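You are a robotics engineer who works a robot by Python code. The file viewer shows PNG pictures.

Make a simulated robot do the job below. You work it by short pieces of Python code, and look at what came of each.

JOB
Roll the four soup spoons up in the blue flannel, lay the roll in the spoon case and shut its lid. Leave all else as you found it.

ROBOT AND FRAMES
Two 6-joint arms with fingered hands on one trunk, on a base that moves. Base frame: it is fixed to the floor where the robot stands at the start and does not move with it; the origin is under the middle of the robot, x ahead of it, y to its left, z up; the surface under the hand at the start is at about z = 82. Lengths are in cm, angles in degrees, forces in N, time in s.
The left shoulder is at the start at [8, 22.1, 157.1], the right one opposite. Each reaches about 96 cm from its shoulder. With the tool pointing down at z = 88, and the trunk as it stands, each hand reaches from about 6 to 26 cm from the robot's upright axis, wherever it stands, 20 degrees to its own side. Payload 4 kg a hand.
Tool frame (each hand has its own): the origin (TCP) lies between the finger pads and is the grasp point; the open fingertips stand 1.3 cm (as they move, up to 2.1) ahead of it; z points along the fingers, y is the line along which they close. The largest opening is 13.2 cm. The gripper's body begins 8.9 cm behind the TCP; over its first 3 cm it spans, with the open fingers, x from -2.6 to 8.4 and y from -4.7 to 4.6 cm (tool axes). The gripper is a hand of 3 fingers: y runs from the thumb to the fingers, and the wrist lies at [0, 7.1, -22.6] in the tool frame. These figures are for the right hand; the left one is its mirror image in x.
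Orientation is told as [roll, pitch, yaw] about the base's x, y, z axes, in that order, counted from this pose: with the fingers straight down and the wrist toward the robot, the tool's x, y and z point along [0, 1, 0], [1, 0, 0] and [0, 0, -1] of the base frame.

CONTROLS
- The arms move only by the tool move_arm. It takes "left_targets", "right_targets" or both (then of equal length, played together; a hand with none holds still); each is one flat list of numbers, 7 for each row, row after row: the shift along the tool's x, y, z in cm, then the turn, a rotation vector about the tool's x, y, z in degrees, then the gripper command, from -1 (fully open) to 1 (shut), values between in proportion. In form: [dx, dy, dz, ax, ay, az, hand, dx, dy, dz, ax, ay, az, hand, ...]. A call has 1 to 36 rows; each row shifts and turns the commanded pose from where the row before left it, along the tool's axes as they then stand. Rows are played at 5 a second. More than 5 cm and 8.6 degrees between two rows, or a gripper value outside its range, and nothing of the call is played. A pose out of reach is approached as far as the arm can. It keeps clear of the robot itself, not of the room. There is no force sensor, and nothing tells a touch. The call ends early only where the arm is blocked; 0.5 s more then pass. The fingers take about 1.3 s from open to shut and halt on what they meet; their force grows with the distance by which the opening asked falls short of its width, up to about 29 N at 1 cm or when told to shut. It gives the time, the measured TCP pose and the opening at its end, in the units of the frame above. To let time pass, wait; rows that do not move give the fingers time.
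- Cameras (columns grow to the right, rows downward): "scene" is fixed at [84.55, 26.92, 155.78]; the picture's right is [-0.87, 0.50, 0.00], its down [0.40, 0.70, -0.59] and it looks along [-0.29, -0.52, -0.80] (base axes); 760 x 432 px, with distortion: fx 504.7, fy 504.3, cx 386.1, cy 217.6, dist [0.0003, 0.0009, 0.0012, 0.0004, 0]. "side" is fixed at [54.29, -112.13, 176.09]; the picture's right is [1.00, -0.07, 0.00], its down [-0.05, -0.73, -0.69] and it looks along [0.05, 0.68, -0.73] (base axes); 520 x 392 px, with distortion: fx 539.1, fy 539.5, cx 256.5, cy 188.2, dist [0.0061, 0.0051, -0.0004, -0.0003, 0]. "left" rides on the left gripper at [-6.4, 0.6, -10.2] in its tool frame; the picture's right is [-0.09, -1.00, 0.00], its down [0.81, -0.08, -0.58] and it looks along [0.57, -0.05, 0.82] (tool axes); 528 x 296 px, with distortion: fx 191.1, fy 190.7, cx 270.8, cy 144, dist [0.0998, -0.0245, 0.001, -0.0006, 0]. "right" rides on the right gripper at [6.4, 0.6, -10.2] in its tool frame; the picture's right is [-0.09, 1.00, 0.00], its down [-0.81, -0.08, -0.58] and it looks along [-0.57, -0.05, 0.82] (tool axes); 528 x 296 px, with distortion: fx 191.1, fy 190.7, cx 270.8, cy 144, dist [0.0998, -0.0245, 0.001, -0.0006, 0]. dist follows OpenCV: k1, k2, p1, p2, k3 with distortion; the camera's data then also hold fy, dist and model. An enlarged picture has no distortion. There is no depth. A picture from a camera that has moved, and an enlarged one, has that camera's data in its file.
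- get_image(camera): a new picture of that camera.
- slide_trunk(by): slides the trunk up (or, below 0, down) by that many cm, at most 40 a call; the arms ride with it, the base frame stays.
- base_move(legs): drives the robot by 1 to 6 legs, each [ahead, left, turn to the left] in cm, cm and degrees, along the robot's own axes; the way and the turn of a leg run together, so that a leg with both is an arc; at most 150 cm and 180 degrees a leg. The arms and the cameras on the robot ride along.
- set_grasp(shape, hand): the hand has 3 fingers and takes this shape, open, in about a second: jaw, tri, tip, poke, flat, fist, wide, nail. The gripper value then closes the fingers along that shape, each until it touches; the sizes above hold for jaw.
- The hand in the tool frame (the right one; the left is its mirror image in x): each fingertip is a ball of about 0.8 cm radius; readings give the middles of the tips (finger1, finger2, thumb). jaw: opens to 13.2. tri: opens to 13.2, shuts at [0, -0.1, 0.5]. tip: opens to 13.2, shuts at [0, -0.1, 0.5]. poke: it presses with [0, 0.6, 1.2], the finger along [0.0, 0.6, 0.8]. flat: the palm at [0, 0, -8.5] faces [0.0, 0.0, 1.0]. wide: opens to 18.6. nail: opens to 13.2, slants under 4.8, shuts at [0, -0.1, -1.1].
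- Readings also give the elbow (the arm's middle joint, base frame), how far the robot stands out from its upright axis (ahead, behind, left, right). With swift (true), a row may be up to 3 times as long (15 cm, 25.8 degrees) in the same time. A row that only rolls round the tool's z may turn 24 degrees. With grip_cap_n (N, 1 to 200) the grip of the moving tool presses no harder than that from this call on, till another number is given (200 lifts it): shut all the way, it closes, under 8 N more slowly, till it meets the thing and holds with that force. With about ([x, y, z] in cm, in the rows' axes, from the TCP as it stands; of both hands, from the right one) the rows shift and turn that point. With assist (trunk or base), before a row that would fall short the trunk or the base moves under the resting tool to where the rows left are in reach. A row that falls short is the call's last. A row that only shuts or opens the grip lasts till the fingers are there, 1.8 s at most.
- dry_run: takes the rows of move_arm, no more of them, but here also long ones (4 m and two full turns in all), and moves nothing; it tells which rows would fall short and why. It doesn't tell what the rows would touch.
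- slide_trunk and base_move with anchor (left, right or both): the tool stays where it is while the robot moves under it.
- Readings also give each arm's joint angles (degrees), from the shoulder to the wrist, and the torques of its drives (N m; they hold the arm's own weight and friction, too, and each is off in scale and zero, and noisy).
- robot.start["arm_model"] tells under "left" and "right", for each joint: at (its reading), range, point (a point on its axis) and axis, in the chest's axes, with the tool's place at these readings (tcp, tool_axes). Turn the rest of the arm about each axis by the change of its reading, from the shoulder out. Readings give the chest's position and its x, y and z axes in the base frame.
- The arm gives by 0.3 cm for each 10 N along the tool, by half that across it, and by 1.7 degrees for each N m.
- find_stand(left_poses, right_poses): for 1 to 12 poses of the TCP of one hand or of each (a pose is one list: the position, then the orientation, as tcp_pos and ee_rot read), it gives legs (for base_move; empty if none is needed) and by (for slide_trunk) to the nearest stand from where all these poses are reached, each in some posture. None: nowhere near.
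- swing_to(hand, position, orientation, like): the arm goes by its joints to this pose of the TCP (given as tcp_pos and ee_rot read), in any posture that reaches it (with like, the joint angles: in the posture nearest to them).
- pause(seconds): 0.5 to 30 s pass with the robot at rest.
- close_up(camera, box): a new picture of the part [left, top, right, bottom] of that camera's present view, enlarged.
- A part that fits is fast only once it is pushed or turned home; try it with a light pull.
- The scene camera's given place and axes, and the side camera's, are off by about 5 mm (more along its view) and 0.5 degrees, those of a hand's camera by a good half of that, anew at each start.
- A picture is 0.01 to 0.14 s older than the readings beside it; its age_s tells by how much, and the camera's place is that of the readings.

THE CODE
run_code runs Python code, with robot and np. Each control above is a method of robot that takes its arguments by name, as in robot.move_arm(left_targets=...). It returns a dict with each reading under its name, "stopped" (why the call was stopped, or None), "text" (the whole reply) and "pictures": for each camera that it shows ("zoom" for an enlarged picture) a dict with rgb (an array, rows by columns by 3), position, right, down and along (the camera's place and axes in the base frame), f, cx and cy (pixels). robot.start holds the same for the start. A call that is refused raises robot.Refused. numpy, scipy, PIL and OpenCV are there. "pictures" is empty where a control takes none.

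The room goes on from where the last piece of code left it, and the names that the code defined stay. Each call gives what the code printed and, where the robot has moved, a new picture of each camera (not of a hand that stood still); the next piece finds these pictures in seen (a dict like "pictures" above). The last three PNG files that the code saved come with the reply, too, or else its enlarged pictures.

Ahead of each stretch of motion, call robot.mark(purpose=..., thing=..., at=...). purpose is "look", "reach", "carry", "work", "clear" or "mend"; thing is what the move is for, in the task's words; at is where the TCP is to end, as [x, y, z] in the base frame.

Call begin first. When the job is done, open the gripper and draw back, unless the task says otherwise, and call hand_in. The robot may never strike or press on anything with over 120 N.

Request:
begin()

```text
The code runs in /workdir/runs/start0.
t: 0.0
left_tcp_pos: [49.08, -0.85, 92.41]
left_ee_rot: [-0.1, 0.1, 0.1]
left_width: 13.18
left_shape: jaw
left_fingertips: [[-1.2, 7.43, 0.46], [1.25, 7.35, 0.5], [0.01, -7.45, 0.38]]
left_joint angles: [-25.6, 26.8, 0.0, 52.2, 17.8, -114.9, 27.9]
left_joint torques: [0.28, 15.77, 0.69, 6.81, 0.29, -0.42, -0.02]
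left_elbow: [26.54, 13.32, 125.54]
right_tcp_pos: [42.28, -51.79, 92.33]
right_ee_rot: [0.1, 0.1, -0.1]
right_width: 13.17
right_shape: jaw
right_fingertips: [[1.26, 7.35, 0.52], [-1.23, 7.47, 0.49], [-0.01, -7.48, 0.43]]
right_joint angles: [35.8, 21.4, 0.0, 60.6, -24.3, -114.2, -39.4]
right_joint torques: [0.53, 15.85, 0.88, 7.35, -0.13, -0.35, -0.01]
right_elbow: [22.08, -31.93, 123.43]
trunk travel left (down, up): [-82.4, 1.6]
robot x, y, heading: [-0.06, -0.08, 0.1]
stands out: [62.7, 29.0, 31.4, 57.3]
chest position: [0.5, -0.21, 157.15]
chest axes: [[1.0, 0.0, -0.0026], [0.0, 1.0, 0.0014], [0.0026, -0.0014, 1.0]]
at 0 s; pictures: scene, right, left, side
```

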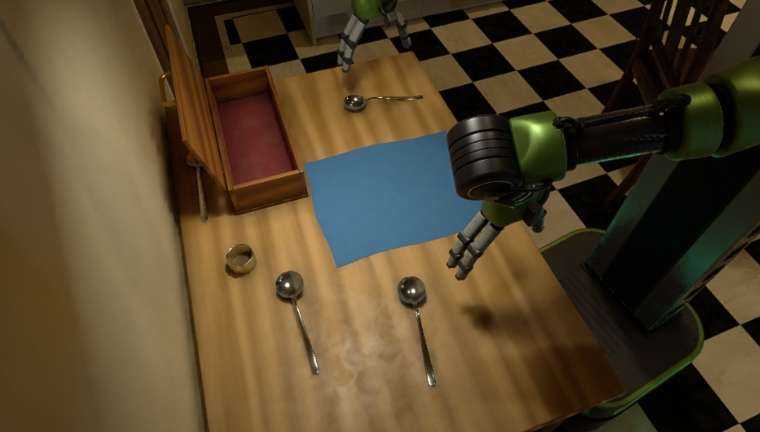

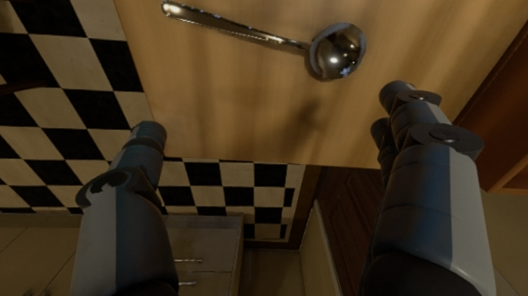

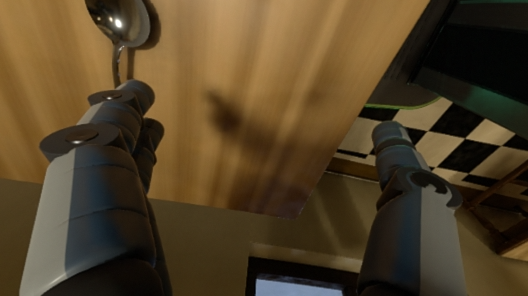

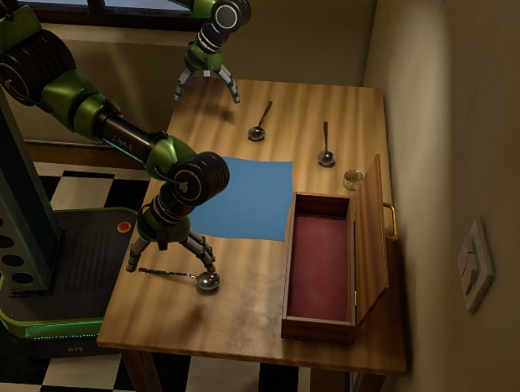

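```python
import numpy as np, cv2
from PIL import Image
print(robot.start.keys())
for k,v in robot.start['pictures'].items():
    print(k,{a:(b if a!='rgb' else b.shape) for a,b in v.items()})
print(robot.start['arm_model'])
def save(p,name,scale=1):
    im=Image.fromarray(p['rgb'].astype(np.uint8))
    if scale!=1: im=im.resize((int(im.width*scale),int(im.height*scale)),Image.LANCZOS)
    im.save(name)
z1=robot.close_up(camera='scene',box=[140,10,340,240]); print(z1['text'])
z2=robot.close_up(camera='side',box=[260,130,430,360]); print(z2['text'])
z3=robot.close_up(camera='scene',box=[200,220,480,400]); print(z3['text'])
```

```text
dict_keys(['stopped', 'text', 't', 'left_tcp_pos', 'left_ee_rot', 'left_width', 'left_shape', 'left_fingertips', 'left_joint angles', 'left_joint torques', 'left_elbow', 'right_tcp_pos', 'right_ee_rot', 'right_width', 'right_shape', 'right_fingertips', 'right_joint angles', 'right_joint torques', 'right_elbow', 'trunk travel left (down, up)', 'robot x, y, heading', 'stands out', 'chest position', 'chest axes', 'pictures', 'arm_model'])
scene {'position': array([ 84.55,  26.92, 155.78]), 'right': array([-0.8681,  0.4964,  0.    ]), 'down': array([ 0.3995,  0.6986, -0.5937]), 'along': array([-0.2947, -0.5154, -0.8047]), 'f': 504.7, 'cx': 386.1, 'cy': 217.6, 'fy': 504.3, 'dist': array([0.0003, 0.0009, 0.0012, 0.0004, 0.    ]), 'model': 'radial', 'age_s': 0.095, 'rgb': (432, 760, 3)}
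right {'position': array([ 42.73, -45.39, 102.55]), 'right': array([ 0.9957, -0.0926, -0.0017]), 'down': array([-0.0747, -0.8149,  0.5747]), 'along': array([-0.0546, -0.572 , -0.8184]), 'f': 191.1, 'cx': 270.8, 'cy': 144.0, 'fy': 190.7, 'dist': array([ 0.0998, -0.0245,  0.001 , -0.0006,  0.    ]), 'model': 'radial', 'age_s': 0.1, 'rgb': (296, 528, 3)}
left {'position': array([ 49.66,  -7.35, 102.47]), 'right': array([-0.9958, -0.0923,  0.0027]), 'down': array([-0.0739,  0.8135,  0.5768]), 'along': array([-0.0554,  0.5741, -0.8169]), 'f': 191.1, 'cx': 270.8, 'cy': 144.0, 'fy': 190.7, 'dist': array([ 0.0998, -0.0245,  0.001 , -0.0006,  0.    ]), 'model': 'radial', 'age_s': 0.105, 'rgb': (296, 528, 3)}
side {'position': array([  54.29, -112.13,  176.09]), 'right': array([ 0.9977, -0.068 ,  0.    ]), 'down': array([-0.0495, -0.7254, -0.6865]), 'along': array([ 0.0467,  0.6849, -0.7271]), 'f': 539.1, 'cx': 256.5, 'cy': 188.2, 'fy': 539.5, 'dist': array([ 0.0061,  0.0051, -0.0004, -0.0003,  0.    ]), 'model': 'radial', 'age_s': 0.112, 'rgb': (392, 520, 3)}
{'left': {'at': [-25.61, 26.8, 0.0, 52.2, 17.84, -114.91, 27.9], 'range': [[-107.0, 107.0], [-66.0, 124.0], [0.0, 0.0], [2.0, 147.0], [-164.0, 164.0], [-115.0, 115.0], [-172.0, 172.0]], 'point': [[7.57, 22.31, 10.36], [7.59, 22.3, 0.0], [12.19, 20.09, -10.02], [25.97, 13.48, -31.7], [35.02, 9.14, -37.48], [55.62, -0.73, -41.86], [51.14, -0.75, -47.24]], 'axis': [[-0.0026, 0.0014, 1.0], [-0.4323, -0.9017, 0.0001], [0.0, 0.0, 0.0], [-0.4323, -0.9017, 0.0001], [-0.8856, 0.4246, 0.188], [-0.3596, -0.8833, 0.3009], [0.6395, 0.0016, 0.7688]], 'slides': [False, False, False, False, False, False, False], 'tcp': [48.65, -0.78, -64.45], 'tool_axes': [[-0.0002, 1.0, -0.0019], [1.0, 0.0002, 0.0042], [0.0042, -0.0019, -1.0]]}, 'right': {'at':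 [35.76, 21.4, 0.0, 60.64, -24.27, -114.15, -39.36], 'range': [[-107.0, 107.0], [-66.0, 124.0], [0.0, 0.0], [2.0, 147.0], [-164.0, 164.0], [-115.0, 115.0], [-172.0, 172.0]], 'point': [[7.57, -21.86, 10.42], [7.59, -21.87, 0.06], [10.95, -24.28, -10.4], [21.65, -31.98, -33.42], [30.03, -38.01, -38.66], [48.73, -51.47, -41.82], [44.25, -51.48, -47.2]], 'axis': [[0.0026, -0.0014, -1.0], [-0.5844, -0.8115, -0.0004], [0.0, 0.0, 0.0], [-0.5844, -0.8115, -0.0004], [0.804, -0.579, -0.1357], [-0.4876, -0.7725, 0.4069], [-0.6395, -0.0013, -0.7688]], 'slides': [False, False, False, False, False, False, False], 'tcp': [41.75, -51.51, -64.41], 'tool_axes': [[0.0001, 1.0, -0.0017], [1.0, -0.0001, 0.0042], [0.0042, -0.0017, -1.0]]}}
1.88 times; it has an f, cx and cy of its own
1.70 times; it has an f, cx and cy of its own
2.41 times; it has an f, cx and cy of its own
at 0 s; pictures: 002_zoom.png, 003_zoom.png, 004_zoom.png
```

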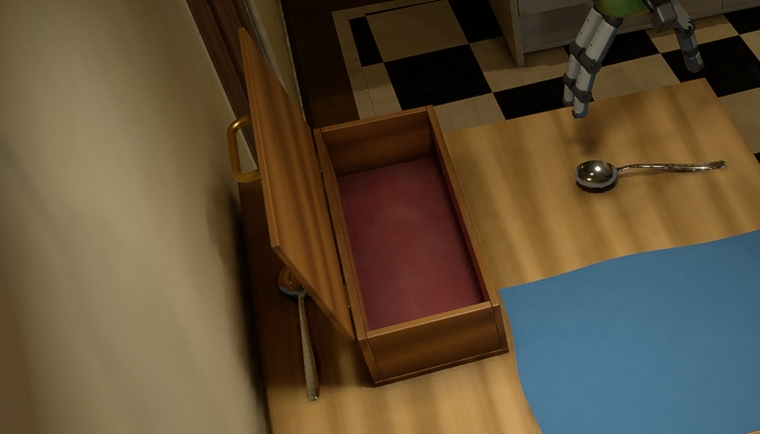

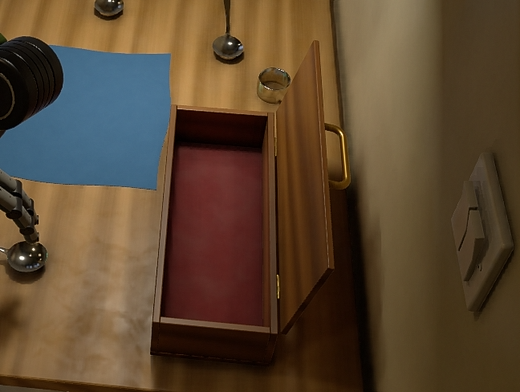

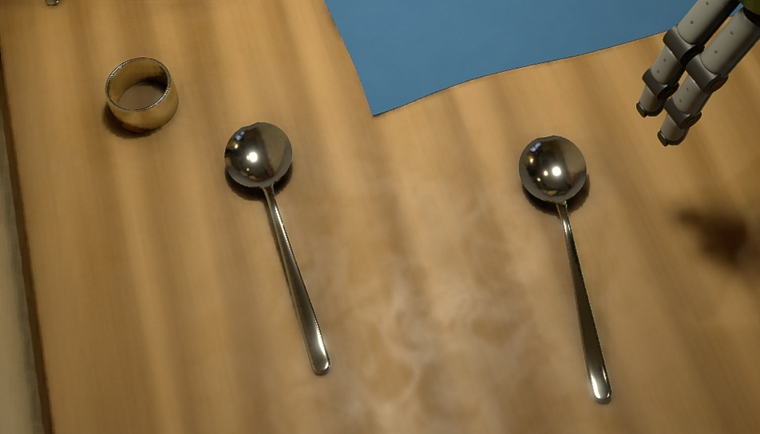

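```python
from scipy.spatial.transform import Rotation as Rot
def ray(p,u,v):
    K=np.array([[p['f'],0,p['cx']],[0,p.get('fy',p['f']),p['cy']],[0,0,1.]])
    d=p.get('dist',None)
    if d is None: d=np.zeros(5)
    n=cv2.undistortPointsIter(np.array([[[u,v]]],float),K,np.array(d,float),None,None,(3,100,1e-9))[0,0]
    r=n[0]*np.array(p['right'])+n[1]*np.array(p['down'])+np.array(p['along'])
    return np.array(p['position'],float),r/np.linalg.norm(r)
def onz(p,u,v,z=82.):
    o,r=ray(p,u,v); return o+r*(z-o[2])/r[2]
def proj(p,X):
    X=np.atleast_2d(np.array(X,float))-np.array(p['position'])
    c=np.stack([X@np.array(p['right']),X@np.array(p['down']),X@np.array(p['along'])],1)
    K=np.array([[p['f'],0,p['cx']],[0,p.get('fy',p['f']),p['cy']],[0,0,1.]])
    d=p.get('dist',None)
    if d is None: d=np.zeros(5)
    return cv2.projectPoints(c,np.zeros(3),np.zeros(3),K,np.array(d,float))[0][:,0]
def tri(*obs):
    A=np.zeros((3,3));b=np.zeros(3);rs=[]
    for p,u,v in obs:
        o,r=ray(p,u,v);M=np.eye(3)-np.outer(r,r);A+=M;b+=M@o;rs.append((o,M))
    X=np.linalg.solve(A,b)
    return X,[round(float(np.linalg.norm(M@(X-o))),2) for o,M in rs]
np.set_printoptions(precision=2,suppress=True,linewidth=160)
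S0=robot.start['pictures']
Z1,Z2,Z3=[z['pictures']['zoom'] for z in (z1,z2,z3)]
print({k:v for k,v in Z1.items() if k!='rgb'})
za=robot.close_up(camera='scene',box=[150,140,270,230])['pictures']['zoom']
zb=robot.close_up(camera='scene',box=[140,20,260,130])['pictures']['zoom']
zc=robot.close_up(camera='side',box=[335,145,425,255])['pictures']['zoom']
save(za,'a.png',1.5);save(zb,'b.png',1.5);save(zc,'c.png',2)
```

```text
{'position': array([ 84.55,  26.92, 155.78]), 'right': array([-0.87,  0.5 ,  0.  ]), 'down': array([ 0.4 ,  0.7 , -0.59]), 'along': array([-0.29, -0.52, -0.8 ]), 'f': 950.3, 'cx': 655.3, 'cy': 392.0, 'age_s': 0.095}
at 0 s; pictures: a.png, b.png, c.png
```

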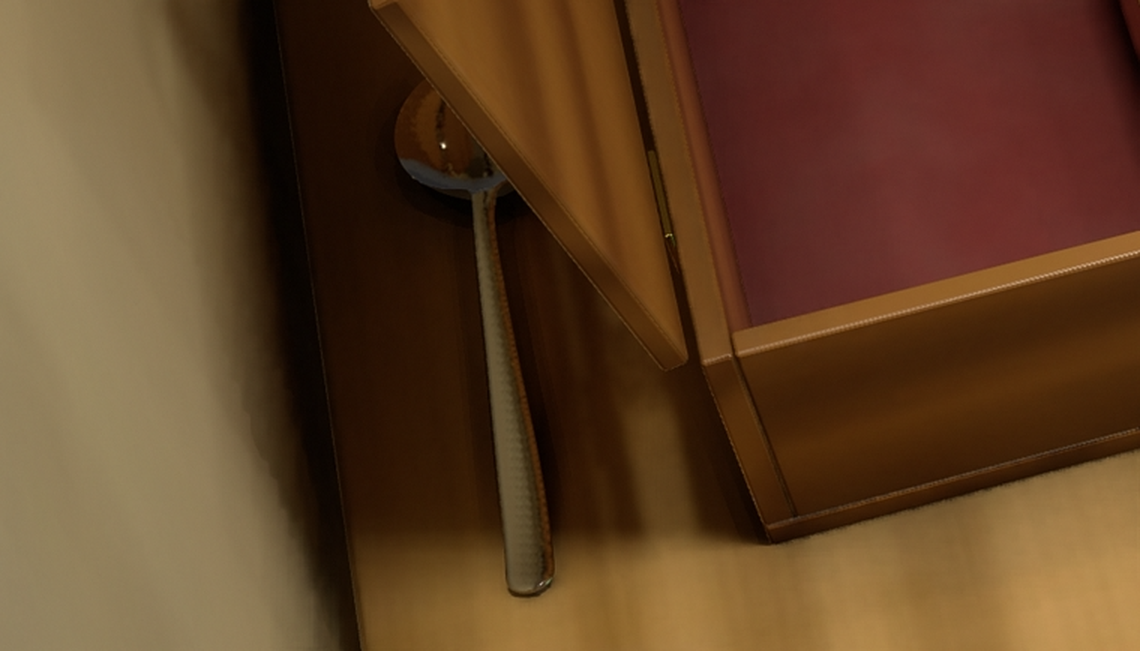

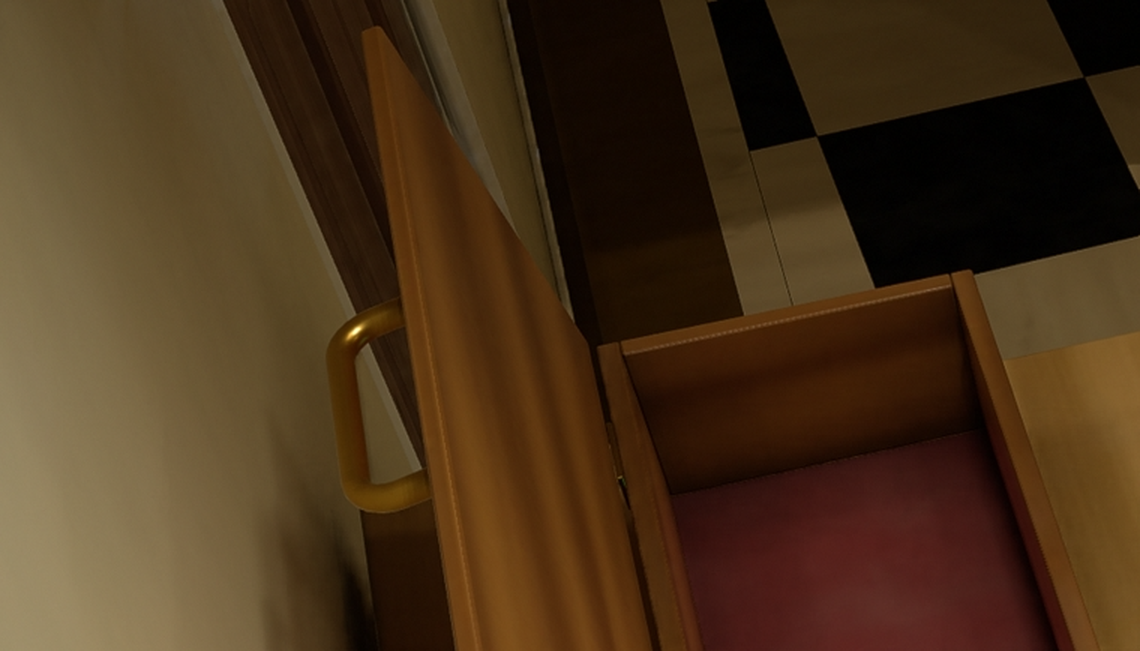

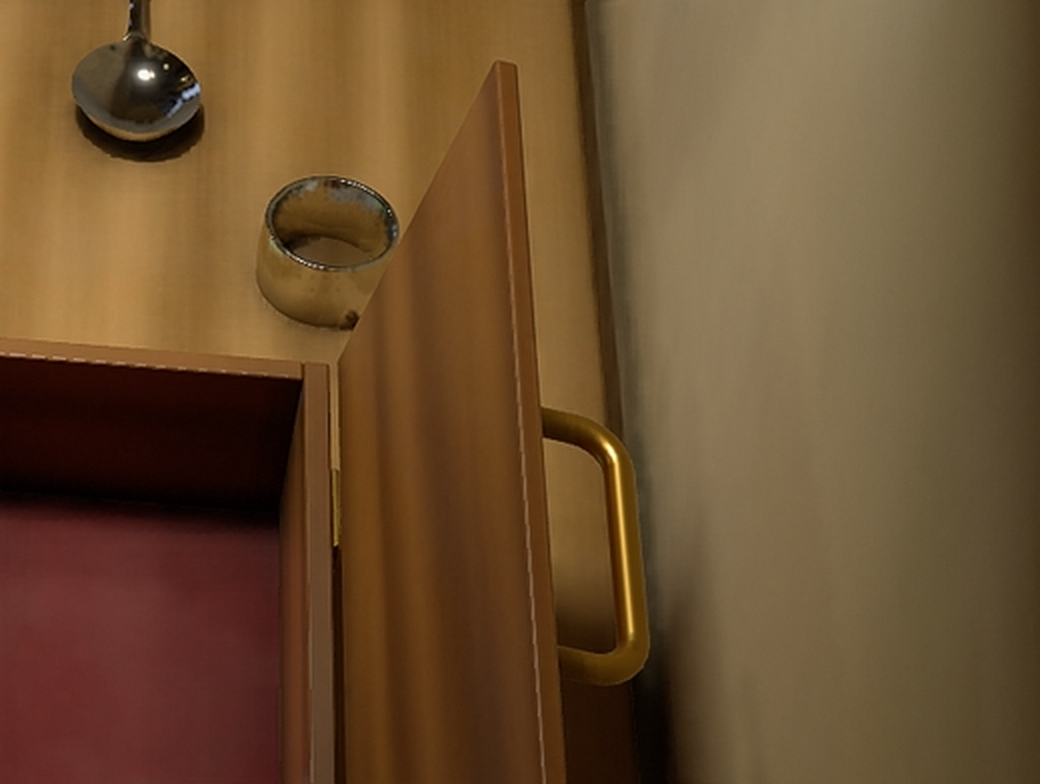

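```python
def T(n,a,b): 
    X,e=tri(a,b); print(n,X,e); return X
T('lid top +y corner',(Z1,273,246),(Z2,316,41))
T('lid top -y corner',(Z1,243,28),(Z2,331,269))
T('box front +y top',(Z1,500,304),(Z2,172,105))
T('box back +y top',(Z1,358,339),(Z2,276,113))
T('box front -y top',(Z1,433,105),(Z2,152,321))
T('box back -y top',(Z1,314,129),(Z2,278,334))
T('cloth corner +y far',(Z3,374,115),(Z2,171,54))
T('cloth corner -y far',(Z1,500,289),(Z2,156,190))
sc,sd=S0['scene'],S0['side']
T('spoon A tip',(sc,432,385),(sd,270,101))
T('spoon B tip',(sc,316,373),(sd,326,122))
T('spoon C tip',(sc,422,97),(sd,139,269))
print('box bottom',onz(Z1,376,386),onz(Z1,508,351),onz(Z2,150,354),onz(Z2,272,365))
def ortho(p,x0,x1,y0,y1,z=82.,s=10):
    # picture: up = +x , left = +y
    xs=np.arange(x1,x0,-1/s);ys=np.arange(y1,y0,-1/s)
    XX,YY=np.meshgrid(xs,ys,indexing='ij')
    uv=proj(p,np.stack([XX.ravel(),YY.ravel(),np.full(XX.size,z)],1)).reshape(*XX.shape,2).astype(np.float32)
    im=cv2.remap(p['rgb'].astype(np.uint8),uv[...,0],uv[...,1],cv2.INTER_CUBIC)
    im=np.ascontiguousarray(im)
    for x in range(int(np.ceil(x0/5)*5),int(x1)+1,5):
        r=int((x1-x)*s); cv2.line(im,(0,r),(12,r),(255,255,0),1); cv2.putText(im,str(x),(14,r+4),0,0.4,(255,255,0),1)
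        for y in range(int(np.ceil(y0/5)*5),int(y1)+1,5):
            cv2.circle(im,(int((y1-y)*s),r),1,(0,255,0),-1)
    for y in range(int(np.ceil(y0/5)*5),int(y1)+1,5):
        c=int((y1-y)*s); cv2.line(im,(c,0),(c,10),(255,255,0),1); cv2.putText(im,str(y),(c-10,22),0,0.4,(255,255,0),1)
    return im
Image.fromarray(ortho(sc,25,100,-70,35,s=11)).save('a.png')
Image.fromarray(ortho(sd,25,100,-70,35,s=11)).save('b.png')
```

```text
lid top +y corner [ 84.   -34.83 102.2 ] [0.04, 0.04]
lid top -y corner [ 78.16 -65.89 102.18] [0.23, 0.23]
box front +y top [ 67.81 -31.84  89.17] [0.12, 0.12]
box back +y top [ 80.83 -34.28  89.31] [0.2, 0.2]
box front -y top [ 62.08 -62.81  89.19] [0.14, 0.14]
box back -y top [ 75.02 -65.28  89.27] [0.19, 0.19]
cloth corner +y far [ 70.   -15.19  82.2 ] [0.06, 0.06]
cloth corner -y far [ 65.15 -40.02  82.08] [0.12, 0.12]
spoon A tip [66.64  9.47 82.39] [0.25, 0.25]
spoon B tip [80.74 -0.55 82.33] [0.0, 0.0]
spoon C tip [ 34.16 -45.15  82.01] [0.05, 0.05]
box bottom [ 80.67 -34.4   82.  ] [ 67.75 -32.03  82.  ] [ 62.23 -62.85  82.  ] [ 75.57 -65.09  82.  ]
at 0 s; pictures: a.png, b.png
```

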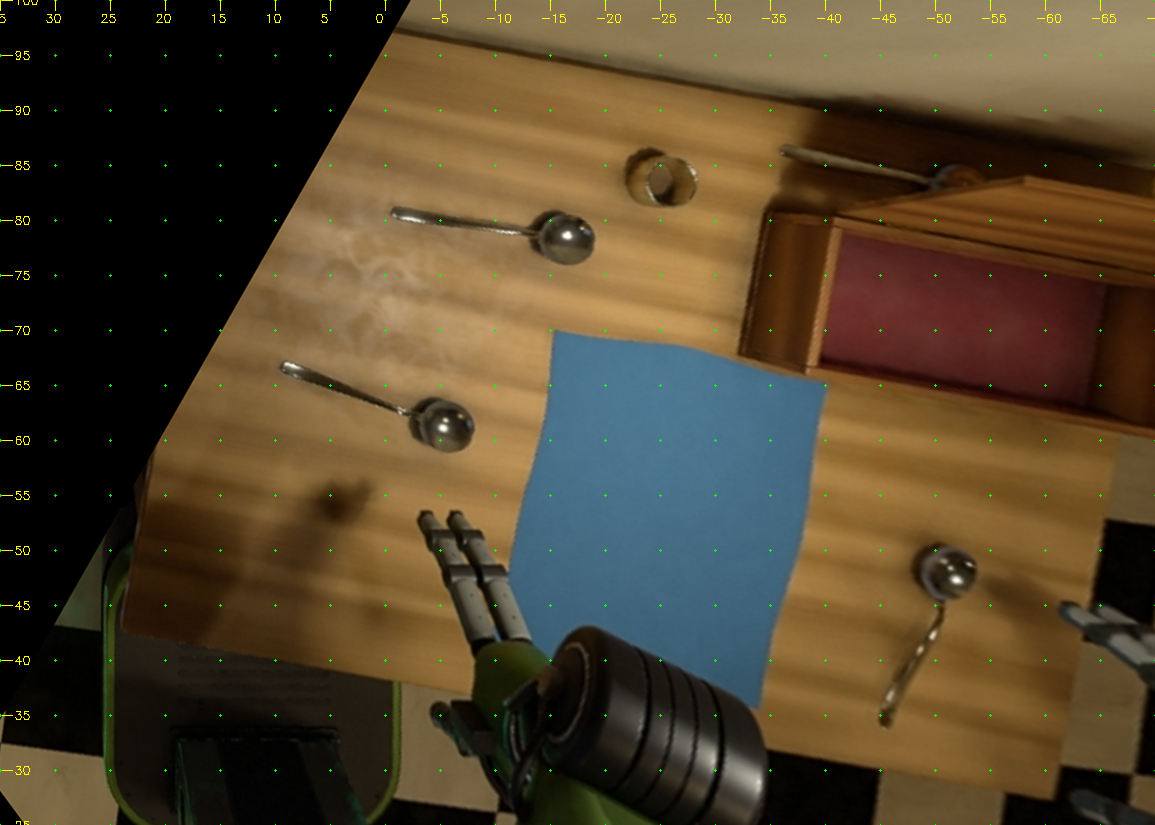

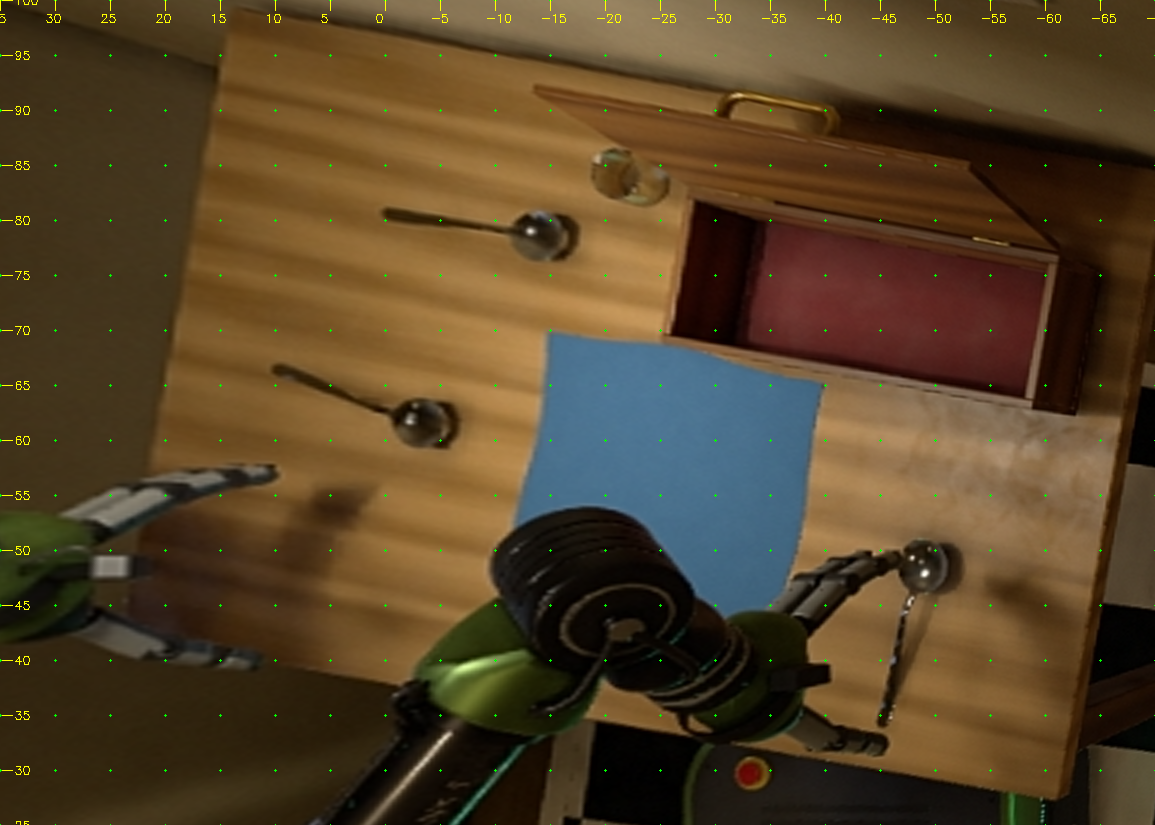

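```python
AM=robot.start['arm_model']
R0=np.array([[0,1,0],[1,0,0],[0,0,-1.]]).T
def rpy2R(r): return Rot.from_euler('xyz',r,degrees=True).as_matrix()@R0
def R2rpy(R): return Rot.from_matrix(R@R0.T).as_euler('xyz',degrees=True)
def rv(ax,deg): 
    ax=np.array(ax,float); return Rot.from_rotvec(ax/np.linalg.norm(ax)*np.radians(deg)).as_matrix()
IDX=[0,1,3,4,5,6]
def _rod(a,t):
    K=np.array([[0,-a[2],a[1]],[a[2],0,-a[0]],[-a[1],a[0],0]]);return np.eye(3)+np.sin(t)*K+(1-np.cos(t))*K@K
MOD={}
for h in AM:
    m=AM[h]; MOD[h]=dict(at=np.array(m['at'])[IDX],rng=np.array(m['range'])[IDX],pt=np.array(m['point'])[IDX],ax=np.array([np.array(m['axis'][i])/np.linalg.norm(m['axis'][i]) for i in IDX]),tcp=np.array(m['tcp']),R=Rot.from_matrix(np.array(m['tool_axes']).T).as_matrix())
def fk(h,q):
    m=MOD[h];R=np.eye(3);t=np.zeros(3);P=[];A=[]
    for i in range(6):
        P.append(R@m['pt'][i]+t);A.append(R@m['ax'][i])
        Ri=_rod(m['ax'][i],np.radians(q[i]-m['at'][i]));ti=m['pt'][i]-Ri@m['pt'][i]
        t=R@ti+t;R=R@Ri
    return R@m['tcp']+t,R@m['R'],np.array(P),np.array(A)
def ik(h,p,R,q0,chest,clip=True,it=60):
    c,C=chest;pc=C.T@(np.array(p)-c);Rc=C.T@R;q=np.array(q0,float);m=MOD[h]
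    for _ in range(it):
        x,Rx,P,A=fk(h,q);e=np.r_[pc-x,Rot.from_matrix(Rc@Rx.T).as_rotvec()*20]
        if np.linalg.norm(e)<0.02:break
        J=np.vstack([np.cross(A,x-P).T,A.T*20]);dq=np.degrees(J.T@np.linalg.solve(J@J.T+0.3*np.eye(6),e))
        q+=dq*min(1,20/np.abs(dq).max())
        if clip:q=np.clip(q,m['rng'][:,0],m['rng'][:,1])
    return q,np.linalg.norm(e)
def ikall(h,p,R,chest):
    out=[];s=1 if h=='left' else -1
    for j5 in(-120,-40,40,120):
        for j6 in(-60,60):
            for j7 in(-120,0,120):
                q,e=ik(h,p,R,[-20*s,20,60,j5,j6,j7],chest)
                if e<0.1 and not any(np.abs(q-o).max()<3 for o in out):out.append(q)
    return out
TH=-10.6
TR=rv([0,0,1],TH)
def W(u,v,z): return TR@np.array([u,v,z],float)
def Tb(X): return TR.T@np.array(X,float)
for h in MOD:
    print(h,fk(h,[0,0,2,0,0,0])[:3])
s1=robot.close_up(camera='scene',box=[330,70,440,130])['pictures']['zoom']
s2=robot.close_up(camera='side',box=[130,235,230,305])['pictures']['zoom']
s3=robot.close_up(camera='side',box=[230,90,350,180])['pictures']['zoom']
save(s1,'a.png',1.5);save(s2,'b.png',2);save(s3,'c.png',2)
```

```text
left (array([ 18.87,  22.16, -93.28]), array([[ 0.  ,  0.74,  0.67],
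       [ 1.  ,  0.  , -0.  ],
       [-0.  ,  0.67, -0.74]]), array([[  7.57,  22.31,  10.36],
       [  7.59,  22.3 ,   0.  ],
       [ 11.48,  22.24, -37.49],
       [  8.1 ,  22.23, -48.57],
       [  8.97,  22.2 , -71.81],
       [  9.23,  22.18, -78.81]]))
right (array([ 18.87, -22.  , -93.22]), array([[ 0.  ,  0.74,  0.67],
       [ 1.  ,  0.  , -0.  ],
       [-0.  ,  0.67, -0.74]]), array([[  7.57, -21.86,  10.42],
       [  7.59, -21.87,   0.06],
       [ 11.48, -21.93, -37.43],
       [  8.1 , -21.94, -48.51],
       [  8.97, -21.97, -71.75],
       [  9.23, -21.98, -78.74]]))
at 0 s; pictures: a.png, b.png, c.png
```

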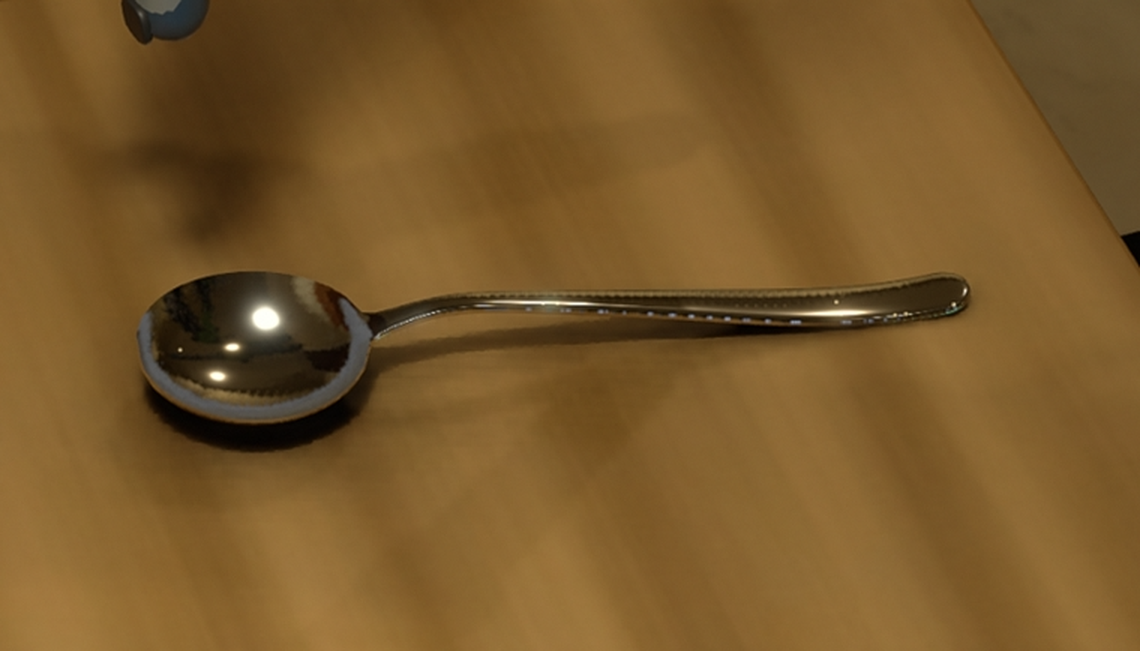

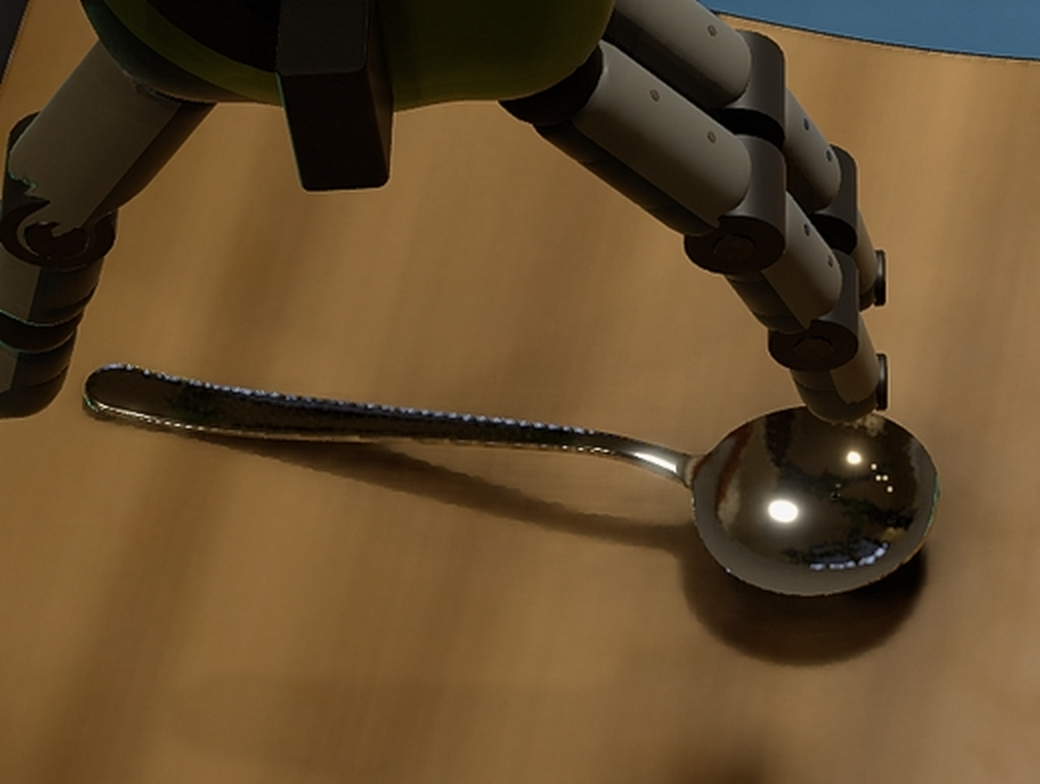

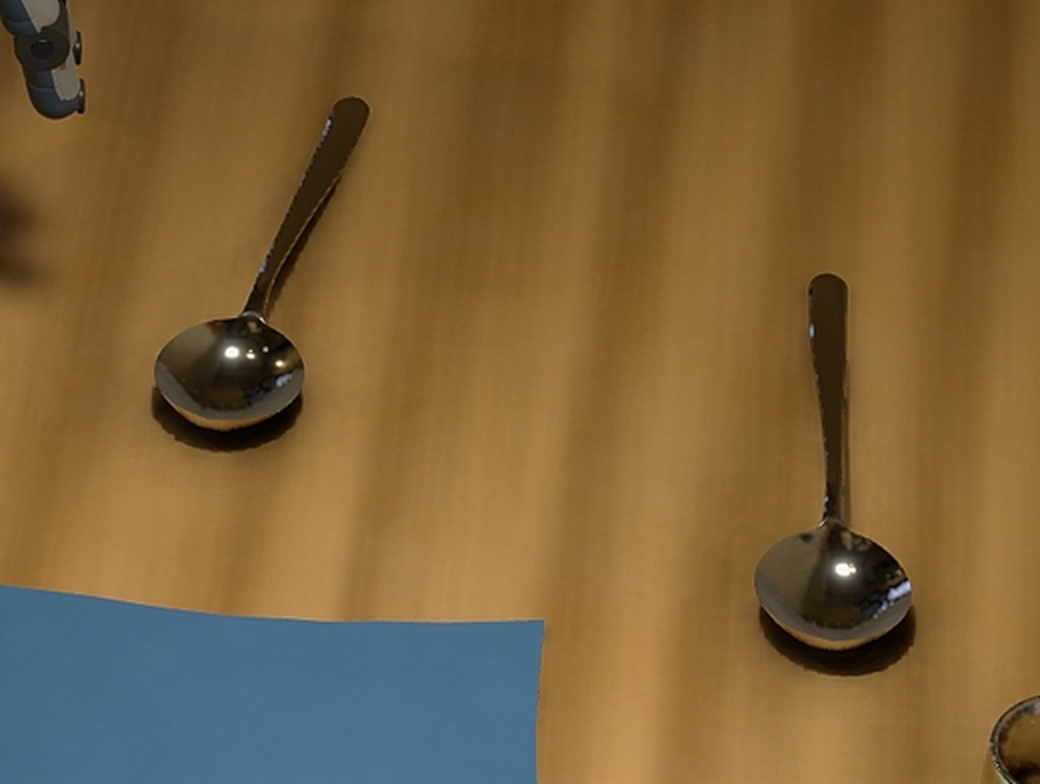

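```python
def TT(n,*o):
    X,e=tri(*o); print(n,'base',X,'table',Tb(X),e); return Tb(X)
Ct=TT('C tip',(s1,970/1.5,290/1.5),(s2,84/2,386/2))
Cn=TT('C neck',(s1,372/1.5,325/1.5),(s2,692/2,468/2))
Cb=TT('C bowl tip',(s1,138/1.5,338/1.5),(s2,940/2,495/2))
TT('C arch',(s1,480/1.5,298/1.5),(s2,590/2,437/2))
At=TT('A tip',(Z3,603,402),(s3,353/2,98/2))
An=TT('A neck',(Z3,561,203),(s3,254/2,316/2))
Ac=TT('A bowl',(Z3,552.5,169),(s3,229/2,370/2))
Bt=TT('B tip',(Z3,322,374),(s3,828/2,274/2))
Bn=TT('B neck',(Z3,268,187),(s3,833/2,524/2))
Bc=TT('B bowl',(Z3,258.5,155),(s3,834/2,586/2))
Dt=Tb(onz(za,530/1.5,595/1.5,82.55));Dn=Tb(onz(za,483/1.5,193/1.5,83.3));print('D',Dt,Dn)
for n,X in dict(lid1=[84,-34.83,102.2],lid2=[78.16,-65.89,102.18],f1=[67.81,-31.84,89.17],b1=[80.83,-34.28,89.31],f2=[62.08,-62.81,89.19],b2=[75.02,-65.28,89.27],c1=[70,-15.19,82.2],c2=[65.15,-40.02,82.08]).items(): print(n,Tb(X))
print('table far edge',Tb(onz(za,358/1.5,640/1.5)),Tb(onz(za,275/1.5,10/1.5)),Tb(onz(sd,383,88)),Tb(onz(sd,405,372)))
print('table near edge',Tb(onz(sc,624,393)),Tb(onz(sc,414,53)),Tb(onz(sd,98,344)))
print('cloth near -y',Tb(onz(sc,447,131)))
TT('ring top',(Z3,138,83),(zc,333/2,223/2))
TT('handle',(zb,345/1.5,345/1.5),(zc,630/2,655/2))
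TT('handle',(zb,358/1.5,492/1.5),(zc,612/2,452/2))
def tool(yaw=0,pitch=0,roll=0):
    # table frame: yaw about z first, then lean about v (pitch>0: hand top leans away from robot), then about u (roll>0: top leans to -v)
    return TR@rv([1,0,0],roll)@rv([0,1,0],pitch)@rv([0,0,1],yaw)@R0
for dz in (0,-15,-30,-45):
    ch=(np.array([0.5,-0.21,157.15+dz]),np.eye(3))
    print('trunk',dz)
    for n,h,p,R in [('B0','left',W(79.5,5,84),tool(0)),('B180','left',W(79.5,5,84),tool(180)),('cl0','left',W(45,-8,83),tool(0)),('cl180','left',W(45,-8,83),tool(180)),('cr0','right',W(45,-22,83),tool(0)),('cr180','right',W(45,-22,83),tool(180))]:
        print('  ',n,[np.round(q).astype(int).tolist() for q in ikall(h,p,R,ch)])
```

```text
C tip base [ 33.85 -45.15  81.95] table [ 41.58 -38.15  81.95] [0.06, 0.06]
C neck base [ 46.25 -48.97  83.41] table [ 54.47 -39.62  83.41] [0.06, 0.06]
C bowl tip base [ 51.04 -50.33  84.06] table [ 59.43 -40.08  84.06] [0.15, 0.15]
C arch base [ 44.17 -48.27  83.72] table [ 52.29 -39.32  83.72] [0.16, 0.16]
A tip base [66.77  9.65 82.24] table [63.86 21.77 82.24] [0.14, 0.14]
A neck base [62.53 -2.4  83.43] table [61.9   9.14 83.43] [0.0, 0.0]
A bowl base [61.64 -4.83 83.38] table [61.47  6.59 83.38] [0.04, 0.04]
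B tip base [80.78 -0.28 82.3 ] table [79.45 14.59 82.3 ] [0.1, 0.1]
B neck base [ 78.72 -12.97  83.5 ] table [79.77  1.73 83.5 ] [0.01, 0.01]
B bowl base [ 78.33 -15.53  83.45] table [79.85 -0.85 83.45] [0.01, 0.01]
D [ 91.5  -18.74  82.55] [ 90.88 -31.99  83.3 ]
lid1 [ 88.97 -18.78 102.2 ]
lid2 [ 88.95 -50.39 102.18]
f1 [ 72.51 -18.82  89.17]
b1 [ 85.76 -18.83  89.31]
f2 [ 72.57 -50.32  89.19]
b2 [ 85.75 -50.37  89.27]
c1 [71.6  -2.05 82.2 ]
c2 [ 71.4  -27.35  82.08]
table far edge [ 95.81 -19.2   82.  ] [ 95.85 -42.35  82.  ] [95.5  32.06 82.  ] [ 95.75 -54.39  82.  ]
table near edge [38.17 31.6  82.  ] [ 37.88 -53.55  82.  ] [ 38.67 -55.56  82.  ]
cloth near -y [ 40.96 -26.43  82.  ]
ring top base [ 83.43 -23.95  84.91] table [86.41 -8.2  84.91] [0.03, 0.03]
handle base [ 83.01 -54.11 100.  ] table [ 91.55 -37.92 100.  ] [0.14, 0.14]
handle base [ 84.3  -47.43 100.02] table [ 91.59 -31.11 100.02] [0.03, 0.03]
trunk 0
   B0 []
   B180 []
   cl0 []
   cl180 [[-53, 20, 45, -41, -41, -112], [-53, 20, 45, 139, 41, 68]]
   cr0 [[13, 8, 62, -2, -110, -3]]
   cr180 []
trunk -15
   B0 []
   B180 []
   cl0 []
   cl180 [[-53, 12, 83, -28, -66, -133], [-53, 12, 83, 152, 66, 47]]
   cr0 []
   cr180 []
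trunk -30
   B0 []
   B180 []
   cl0 []
   cl180 [[-53, 17, 102, -26, -88, -144], [-53, 17, 102, 154, 88, 36]]
   cr0 []
   cr180 []
trunk -45
   B0 []
   B180 [[-25, 71, 31, -11, -63, -164]]
   cl0 []
   cl180 [[-53, 29, 112, -27, -107, -154], [-53, 29, 112, 153, 107, 26]]
   cr0 []
   cr180 []
at 0 s; pictures: none, as the robot has not moved
```

```python
w1=robot.close_up(camera='side',box=[0,150,260,392])['pictures']['zoom']
w2=robot.close_up(camera='scene',box=[480,100,760,432])['pictures']['zoom']
w3=robot.close_up(camera='side',box=[330,0,520,392])['pictures']['zoom']
def bright(p,g=0.6): 
    q=dict(p);q['rgb']=(255*(p['rgb']/255.)**g).astype(np.uint8);return q
save(bright(w1),'a.png',2);save(bright(w2),'b.png',1.6);save(bright(w3),'c.png',2)
print('wall foot',Tb(onz(zb,512/1.5,10/1.5,0)),Tb(onz(zb,570/1.5,315/1.5,0)))
```

```text
wall foot [  96.99 -225.29    0.  ] [  97.31 -178.98    0.  ]
at 0 s; pictures: a.png, b.png, c.png
```

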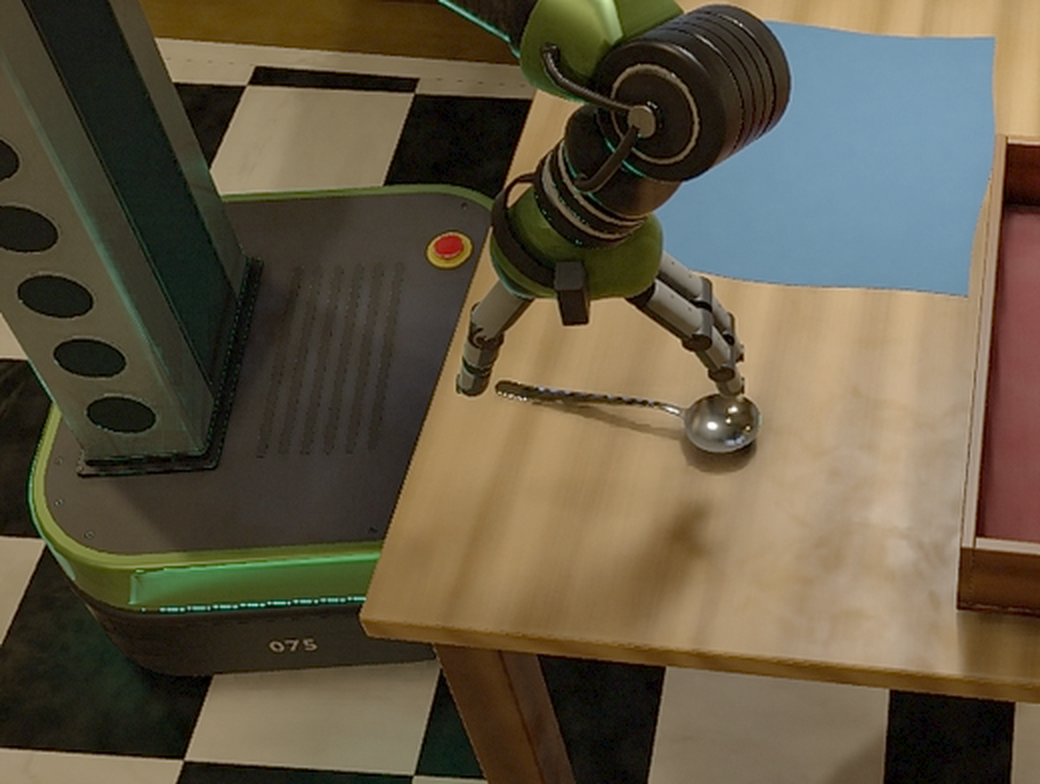

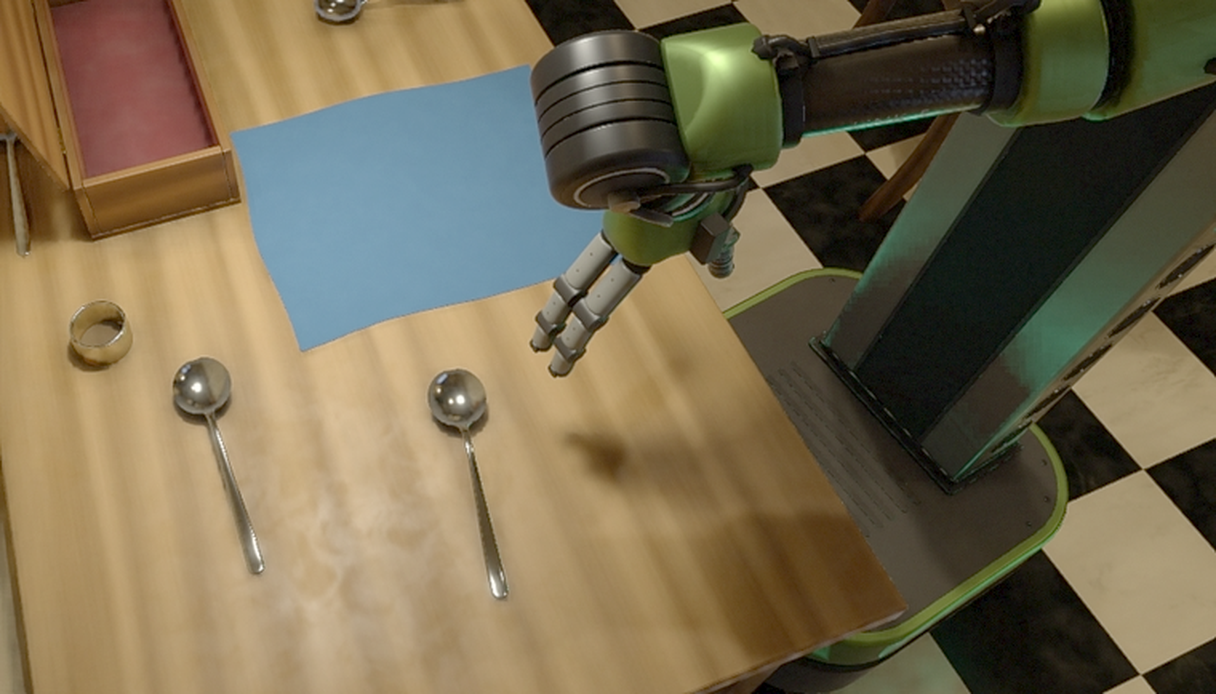

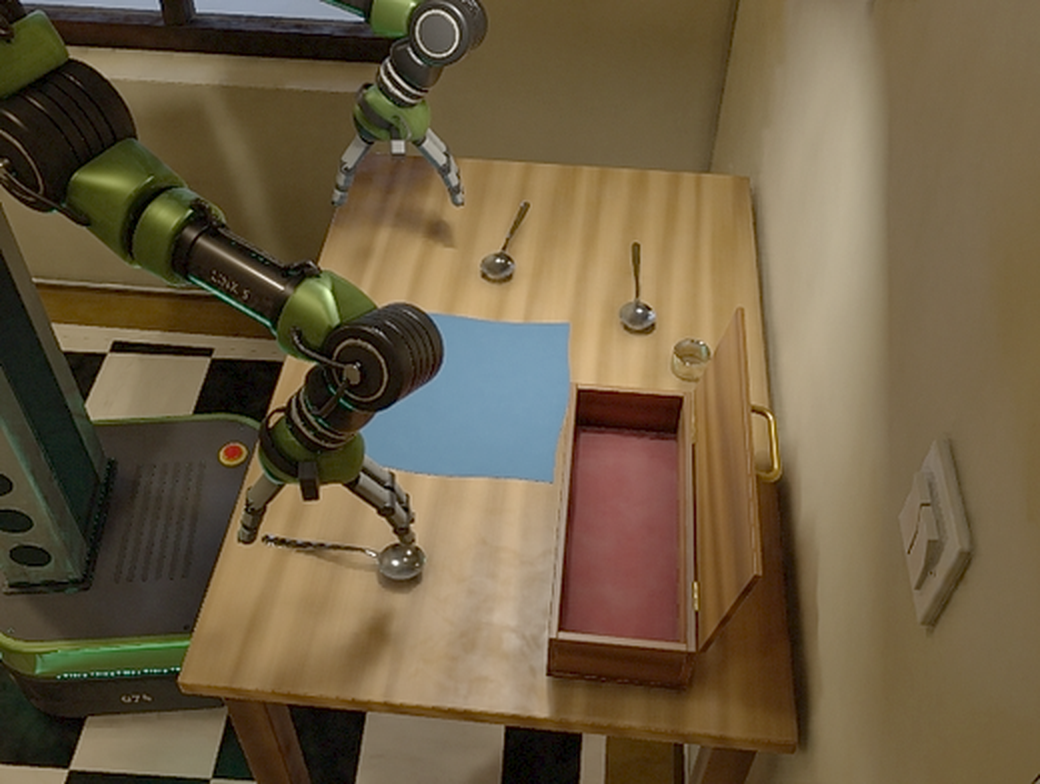

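```python
def chest_at(u0,v0,hd,z):
    C=TR@rv([0,0,1],hd); return (W(u0,v0,z)+C@np.array([0.5,-0.2,0]),C)
def margin(h,q):
    r=MOD[h]['rng'];return np.minimum(q-r[:,0],r[:,1]-q)
def solve(h,p,R,ch):
    s=1 if h=='left' else -1
    q,e=ik(h,p,R,[-20*s,30,60,-20*s,-60,-140],ch,clip=False)
    q[5]=(q[5]+180)%360-180
    return q,e
POS=[('A','left',W(62.3,11.7,83.6),tool(171)),('B','left',W(79.7,4.3,83.6),tool(181)),('D','left',W(91.4,-22,83.2),tool(177,0,-30)),
('Lput','left',W(62,-15,85),tool(180)),('Lfar','left',W(68,-8,83.5),tool(180)),('Lnear','left',W(44,-8,83.5),tool(180)),('Lup','left',W(57,-8,98),tool(180)),('Lcase','left',W(79,-28,85),tool(180)),('LcaseUp','left',W(79,-28,97),tool(180)),
('C','right',W(52,-39.3,83.6),tool(83.5)),('Rput','right',W(62,-13,84),tool(180)),('Rfar','right',W(68,-21.4,83.5),tool(180)),('Rnear','right',W(44,-21.4,83.5),tool(180)),('Rcase','right',W(79,-41.3,85),tool(180)),('RcaseUp','right',W(79,-41.3,97),tool(180))]
def rep(st,POS=POS):
    ch=chest_at(*st);print(st)
    for n,h,p,R in POS:
        q,e=solve(h,p,R,ch);print('  %-8s'%n,np.round(q).astype(int),'err %.1f'%e,'marg %.0f'%margin(h,q).min())
for st in [(14,-14,0,135),(14,-8,0,135),(14,-14,10.6,135)]: rep(st)
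```

```text
(14, -14, 0, 135)
  A        [  8  -5 117  11 -73 163] err 0.0 marg 9
  B        [  -4   20   84   -4  -65 -174] err 0.0 marg -2
  D        [ -17   58   11   30  -24 -178] err 0.8 marg -6
  Lput     [ -35    5  107  -22  -79 -147] err 0.0 marg 25
  Lfar     [ -22    7  102  -15  -72 -158] err 0.0 marg 14
  Lnear    [ -47  -24  132  -29  -80 -135] err 0.0 marg 15
  Lup      [ -30    4  134  -19 -101 -160] err 0.0 marg 12
  Lcase    [ -36   40   54  -25  -62 -139] err 0.0 marg 33
  LcaseUp  [ -36   43   69  -23  -79 -146] err 0.0 marg 26
  C        [  -7   -9  120  -43 -115  -94] err 0.0 marg 0
  Rput     [ -35    5  106  -22  -77 -146] err 0.0 marg 26
  Rfar     [ -21    6  103  -14  -72 -159] err 0.0 marg 13
  Rnear    [ -45  -26  133  -28  -78 -136] err 0.0 marg 14
  Rcase    [  6  20  87   4 -67 174] err 0.0 marg -2
  RcaseUp  [  6  26  99   4 -85 175] err 0.0 marg -3
(14, -8, 0, 135)
  A        [ -2  -6 117   5 -72 173] err 0.0 marg -1
  B        [ -11   22   82   -9  -65 -167] err 0.0 marg 5
  D        [ -21   52   25   12  -28 -156] err 2.4 marg 16
  Lput     [ -42   10  100  -26  -80 -141] err 0.0 marg 31
  Lfar     [ -30   11   97  -19  -73 -151] err 0.0 marg 21
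  Lnear    [ -56  -16  126  -32  -86 -128] err 0.0 marg 21
  Lup      [ -38    8  128  -24 -102 -154] err 0.0 marg 13
  Lcase    [ -40   51   34  -30  -56 -129] err 0.0 marg 32
  LcaseUp  [ -40   50   55  -25  -75 -140] err 0.0 marg 32
  C        [   4  -10  121  -42 -107 -102] err 0.0 marg 8
  Rput     [ -28    0  112  -18  -76 -154] err 0.0 marg 18
  Rfar     [ -13    4  106   -8  -71 -167] err 0.0 marg 5
  Rnear    [ -31  -32  137  -20  -70 -148] err 0.0 marg 10
  Rcase    [ 13  21  85   9 -67 167] err 0.0 marg 5
  RcaseUp  [ 13  27  97   8 -85 170] err 0.0 marg 2
(14, -14, 10.6, 135)
  A        [ -5   1 110  10 -72 166] err 0.0 marg 6
  B        [ -16   27   73   -5  -61 -173] err 0.0 marg -1
  D        [ -27   52   26   14  -30 -160] err 4.5 marg 12
  Lput     [ -44   11  100  -21  -77 -148] err 0.0 marg 24
  Lfar     [ -32   14   94  -15  -70 -158] err 0.0 marg 14
  Lnear    [ -53  -18  127  -26  -79 -140] err 0.0 marg 20
  Lup      [ -39    9  127  -18  -99 -161] err 0.0 marg 11
  Lcase    [ -45   52   31  -27  -52 -135] err 0.0 marg 29
  LcaseUp  [ -45   51   54  -23  -72 -145] err 0.0 marg 27
  C        [   6  -16  126  -43 -112  -95] err 0.0 marg 3
  Rput     [ -26   -2  113  -23  -79 -146] err 0.0 marg 26
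  Rfar     [ -10    0  111  -13  -73 -160] err 0.0 marg 12
  Rnear    [ -39  -33  137  -30  -77 -130] err 0.0 marg 10
  Rcase    [ 19  14  95   6 -70 171] err 0.0 marg 1
  RcaseUp  [ 19  21 107   6 -88 173] err 0.0 marg -1
at 0 s; pictures: none, as the robot has not moved
```

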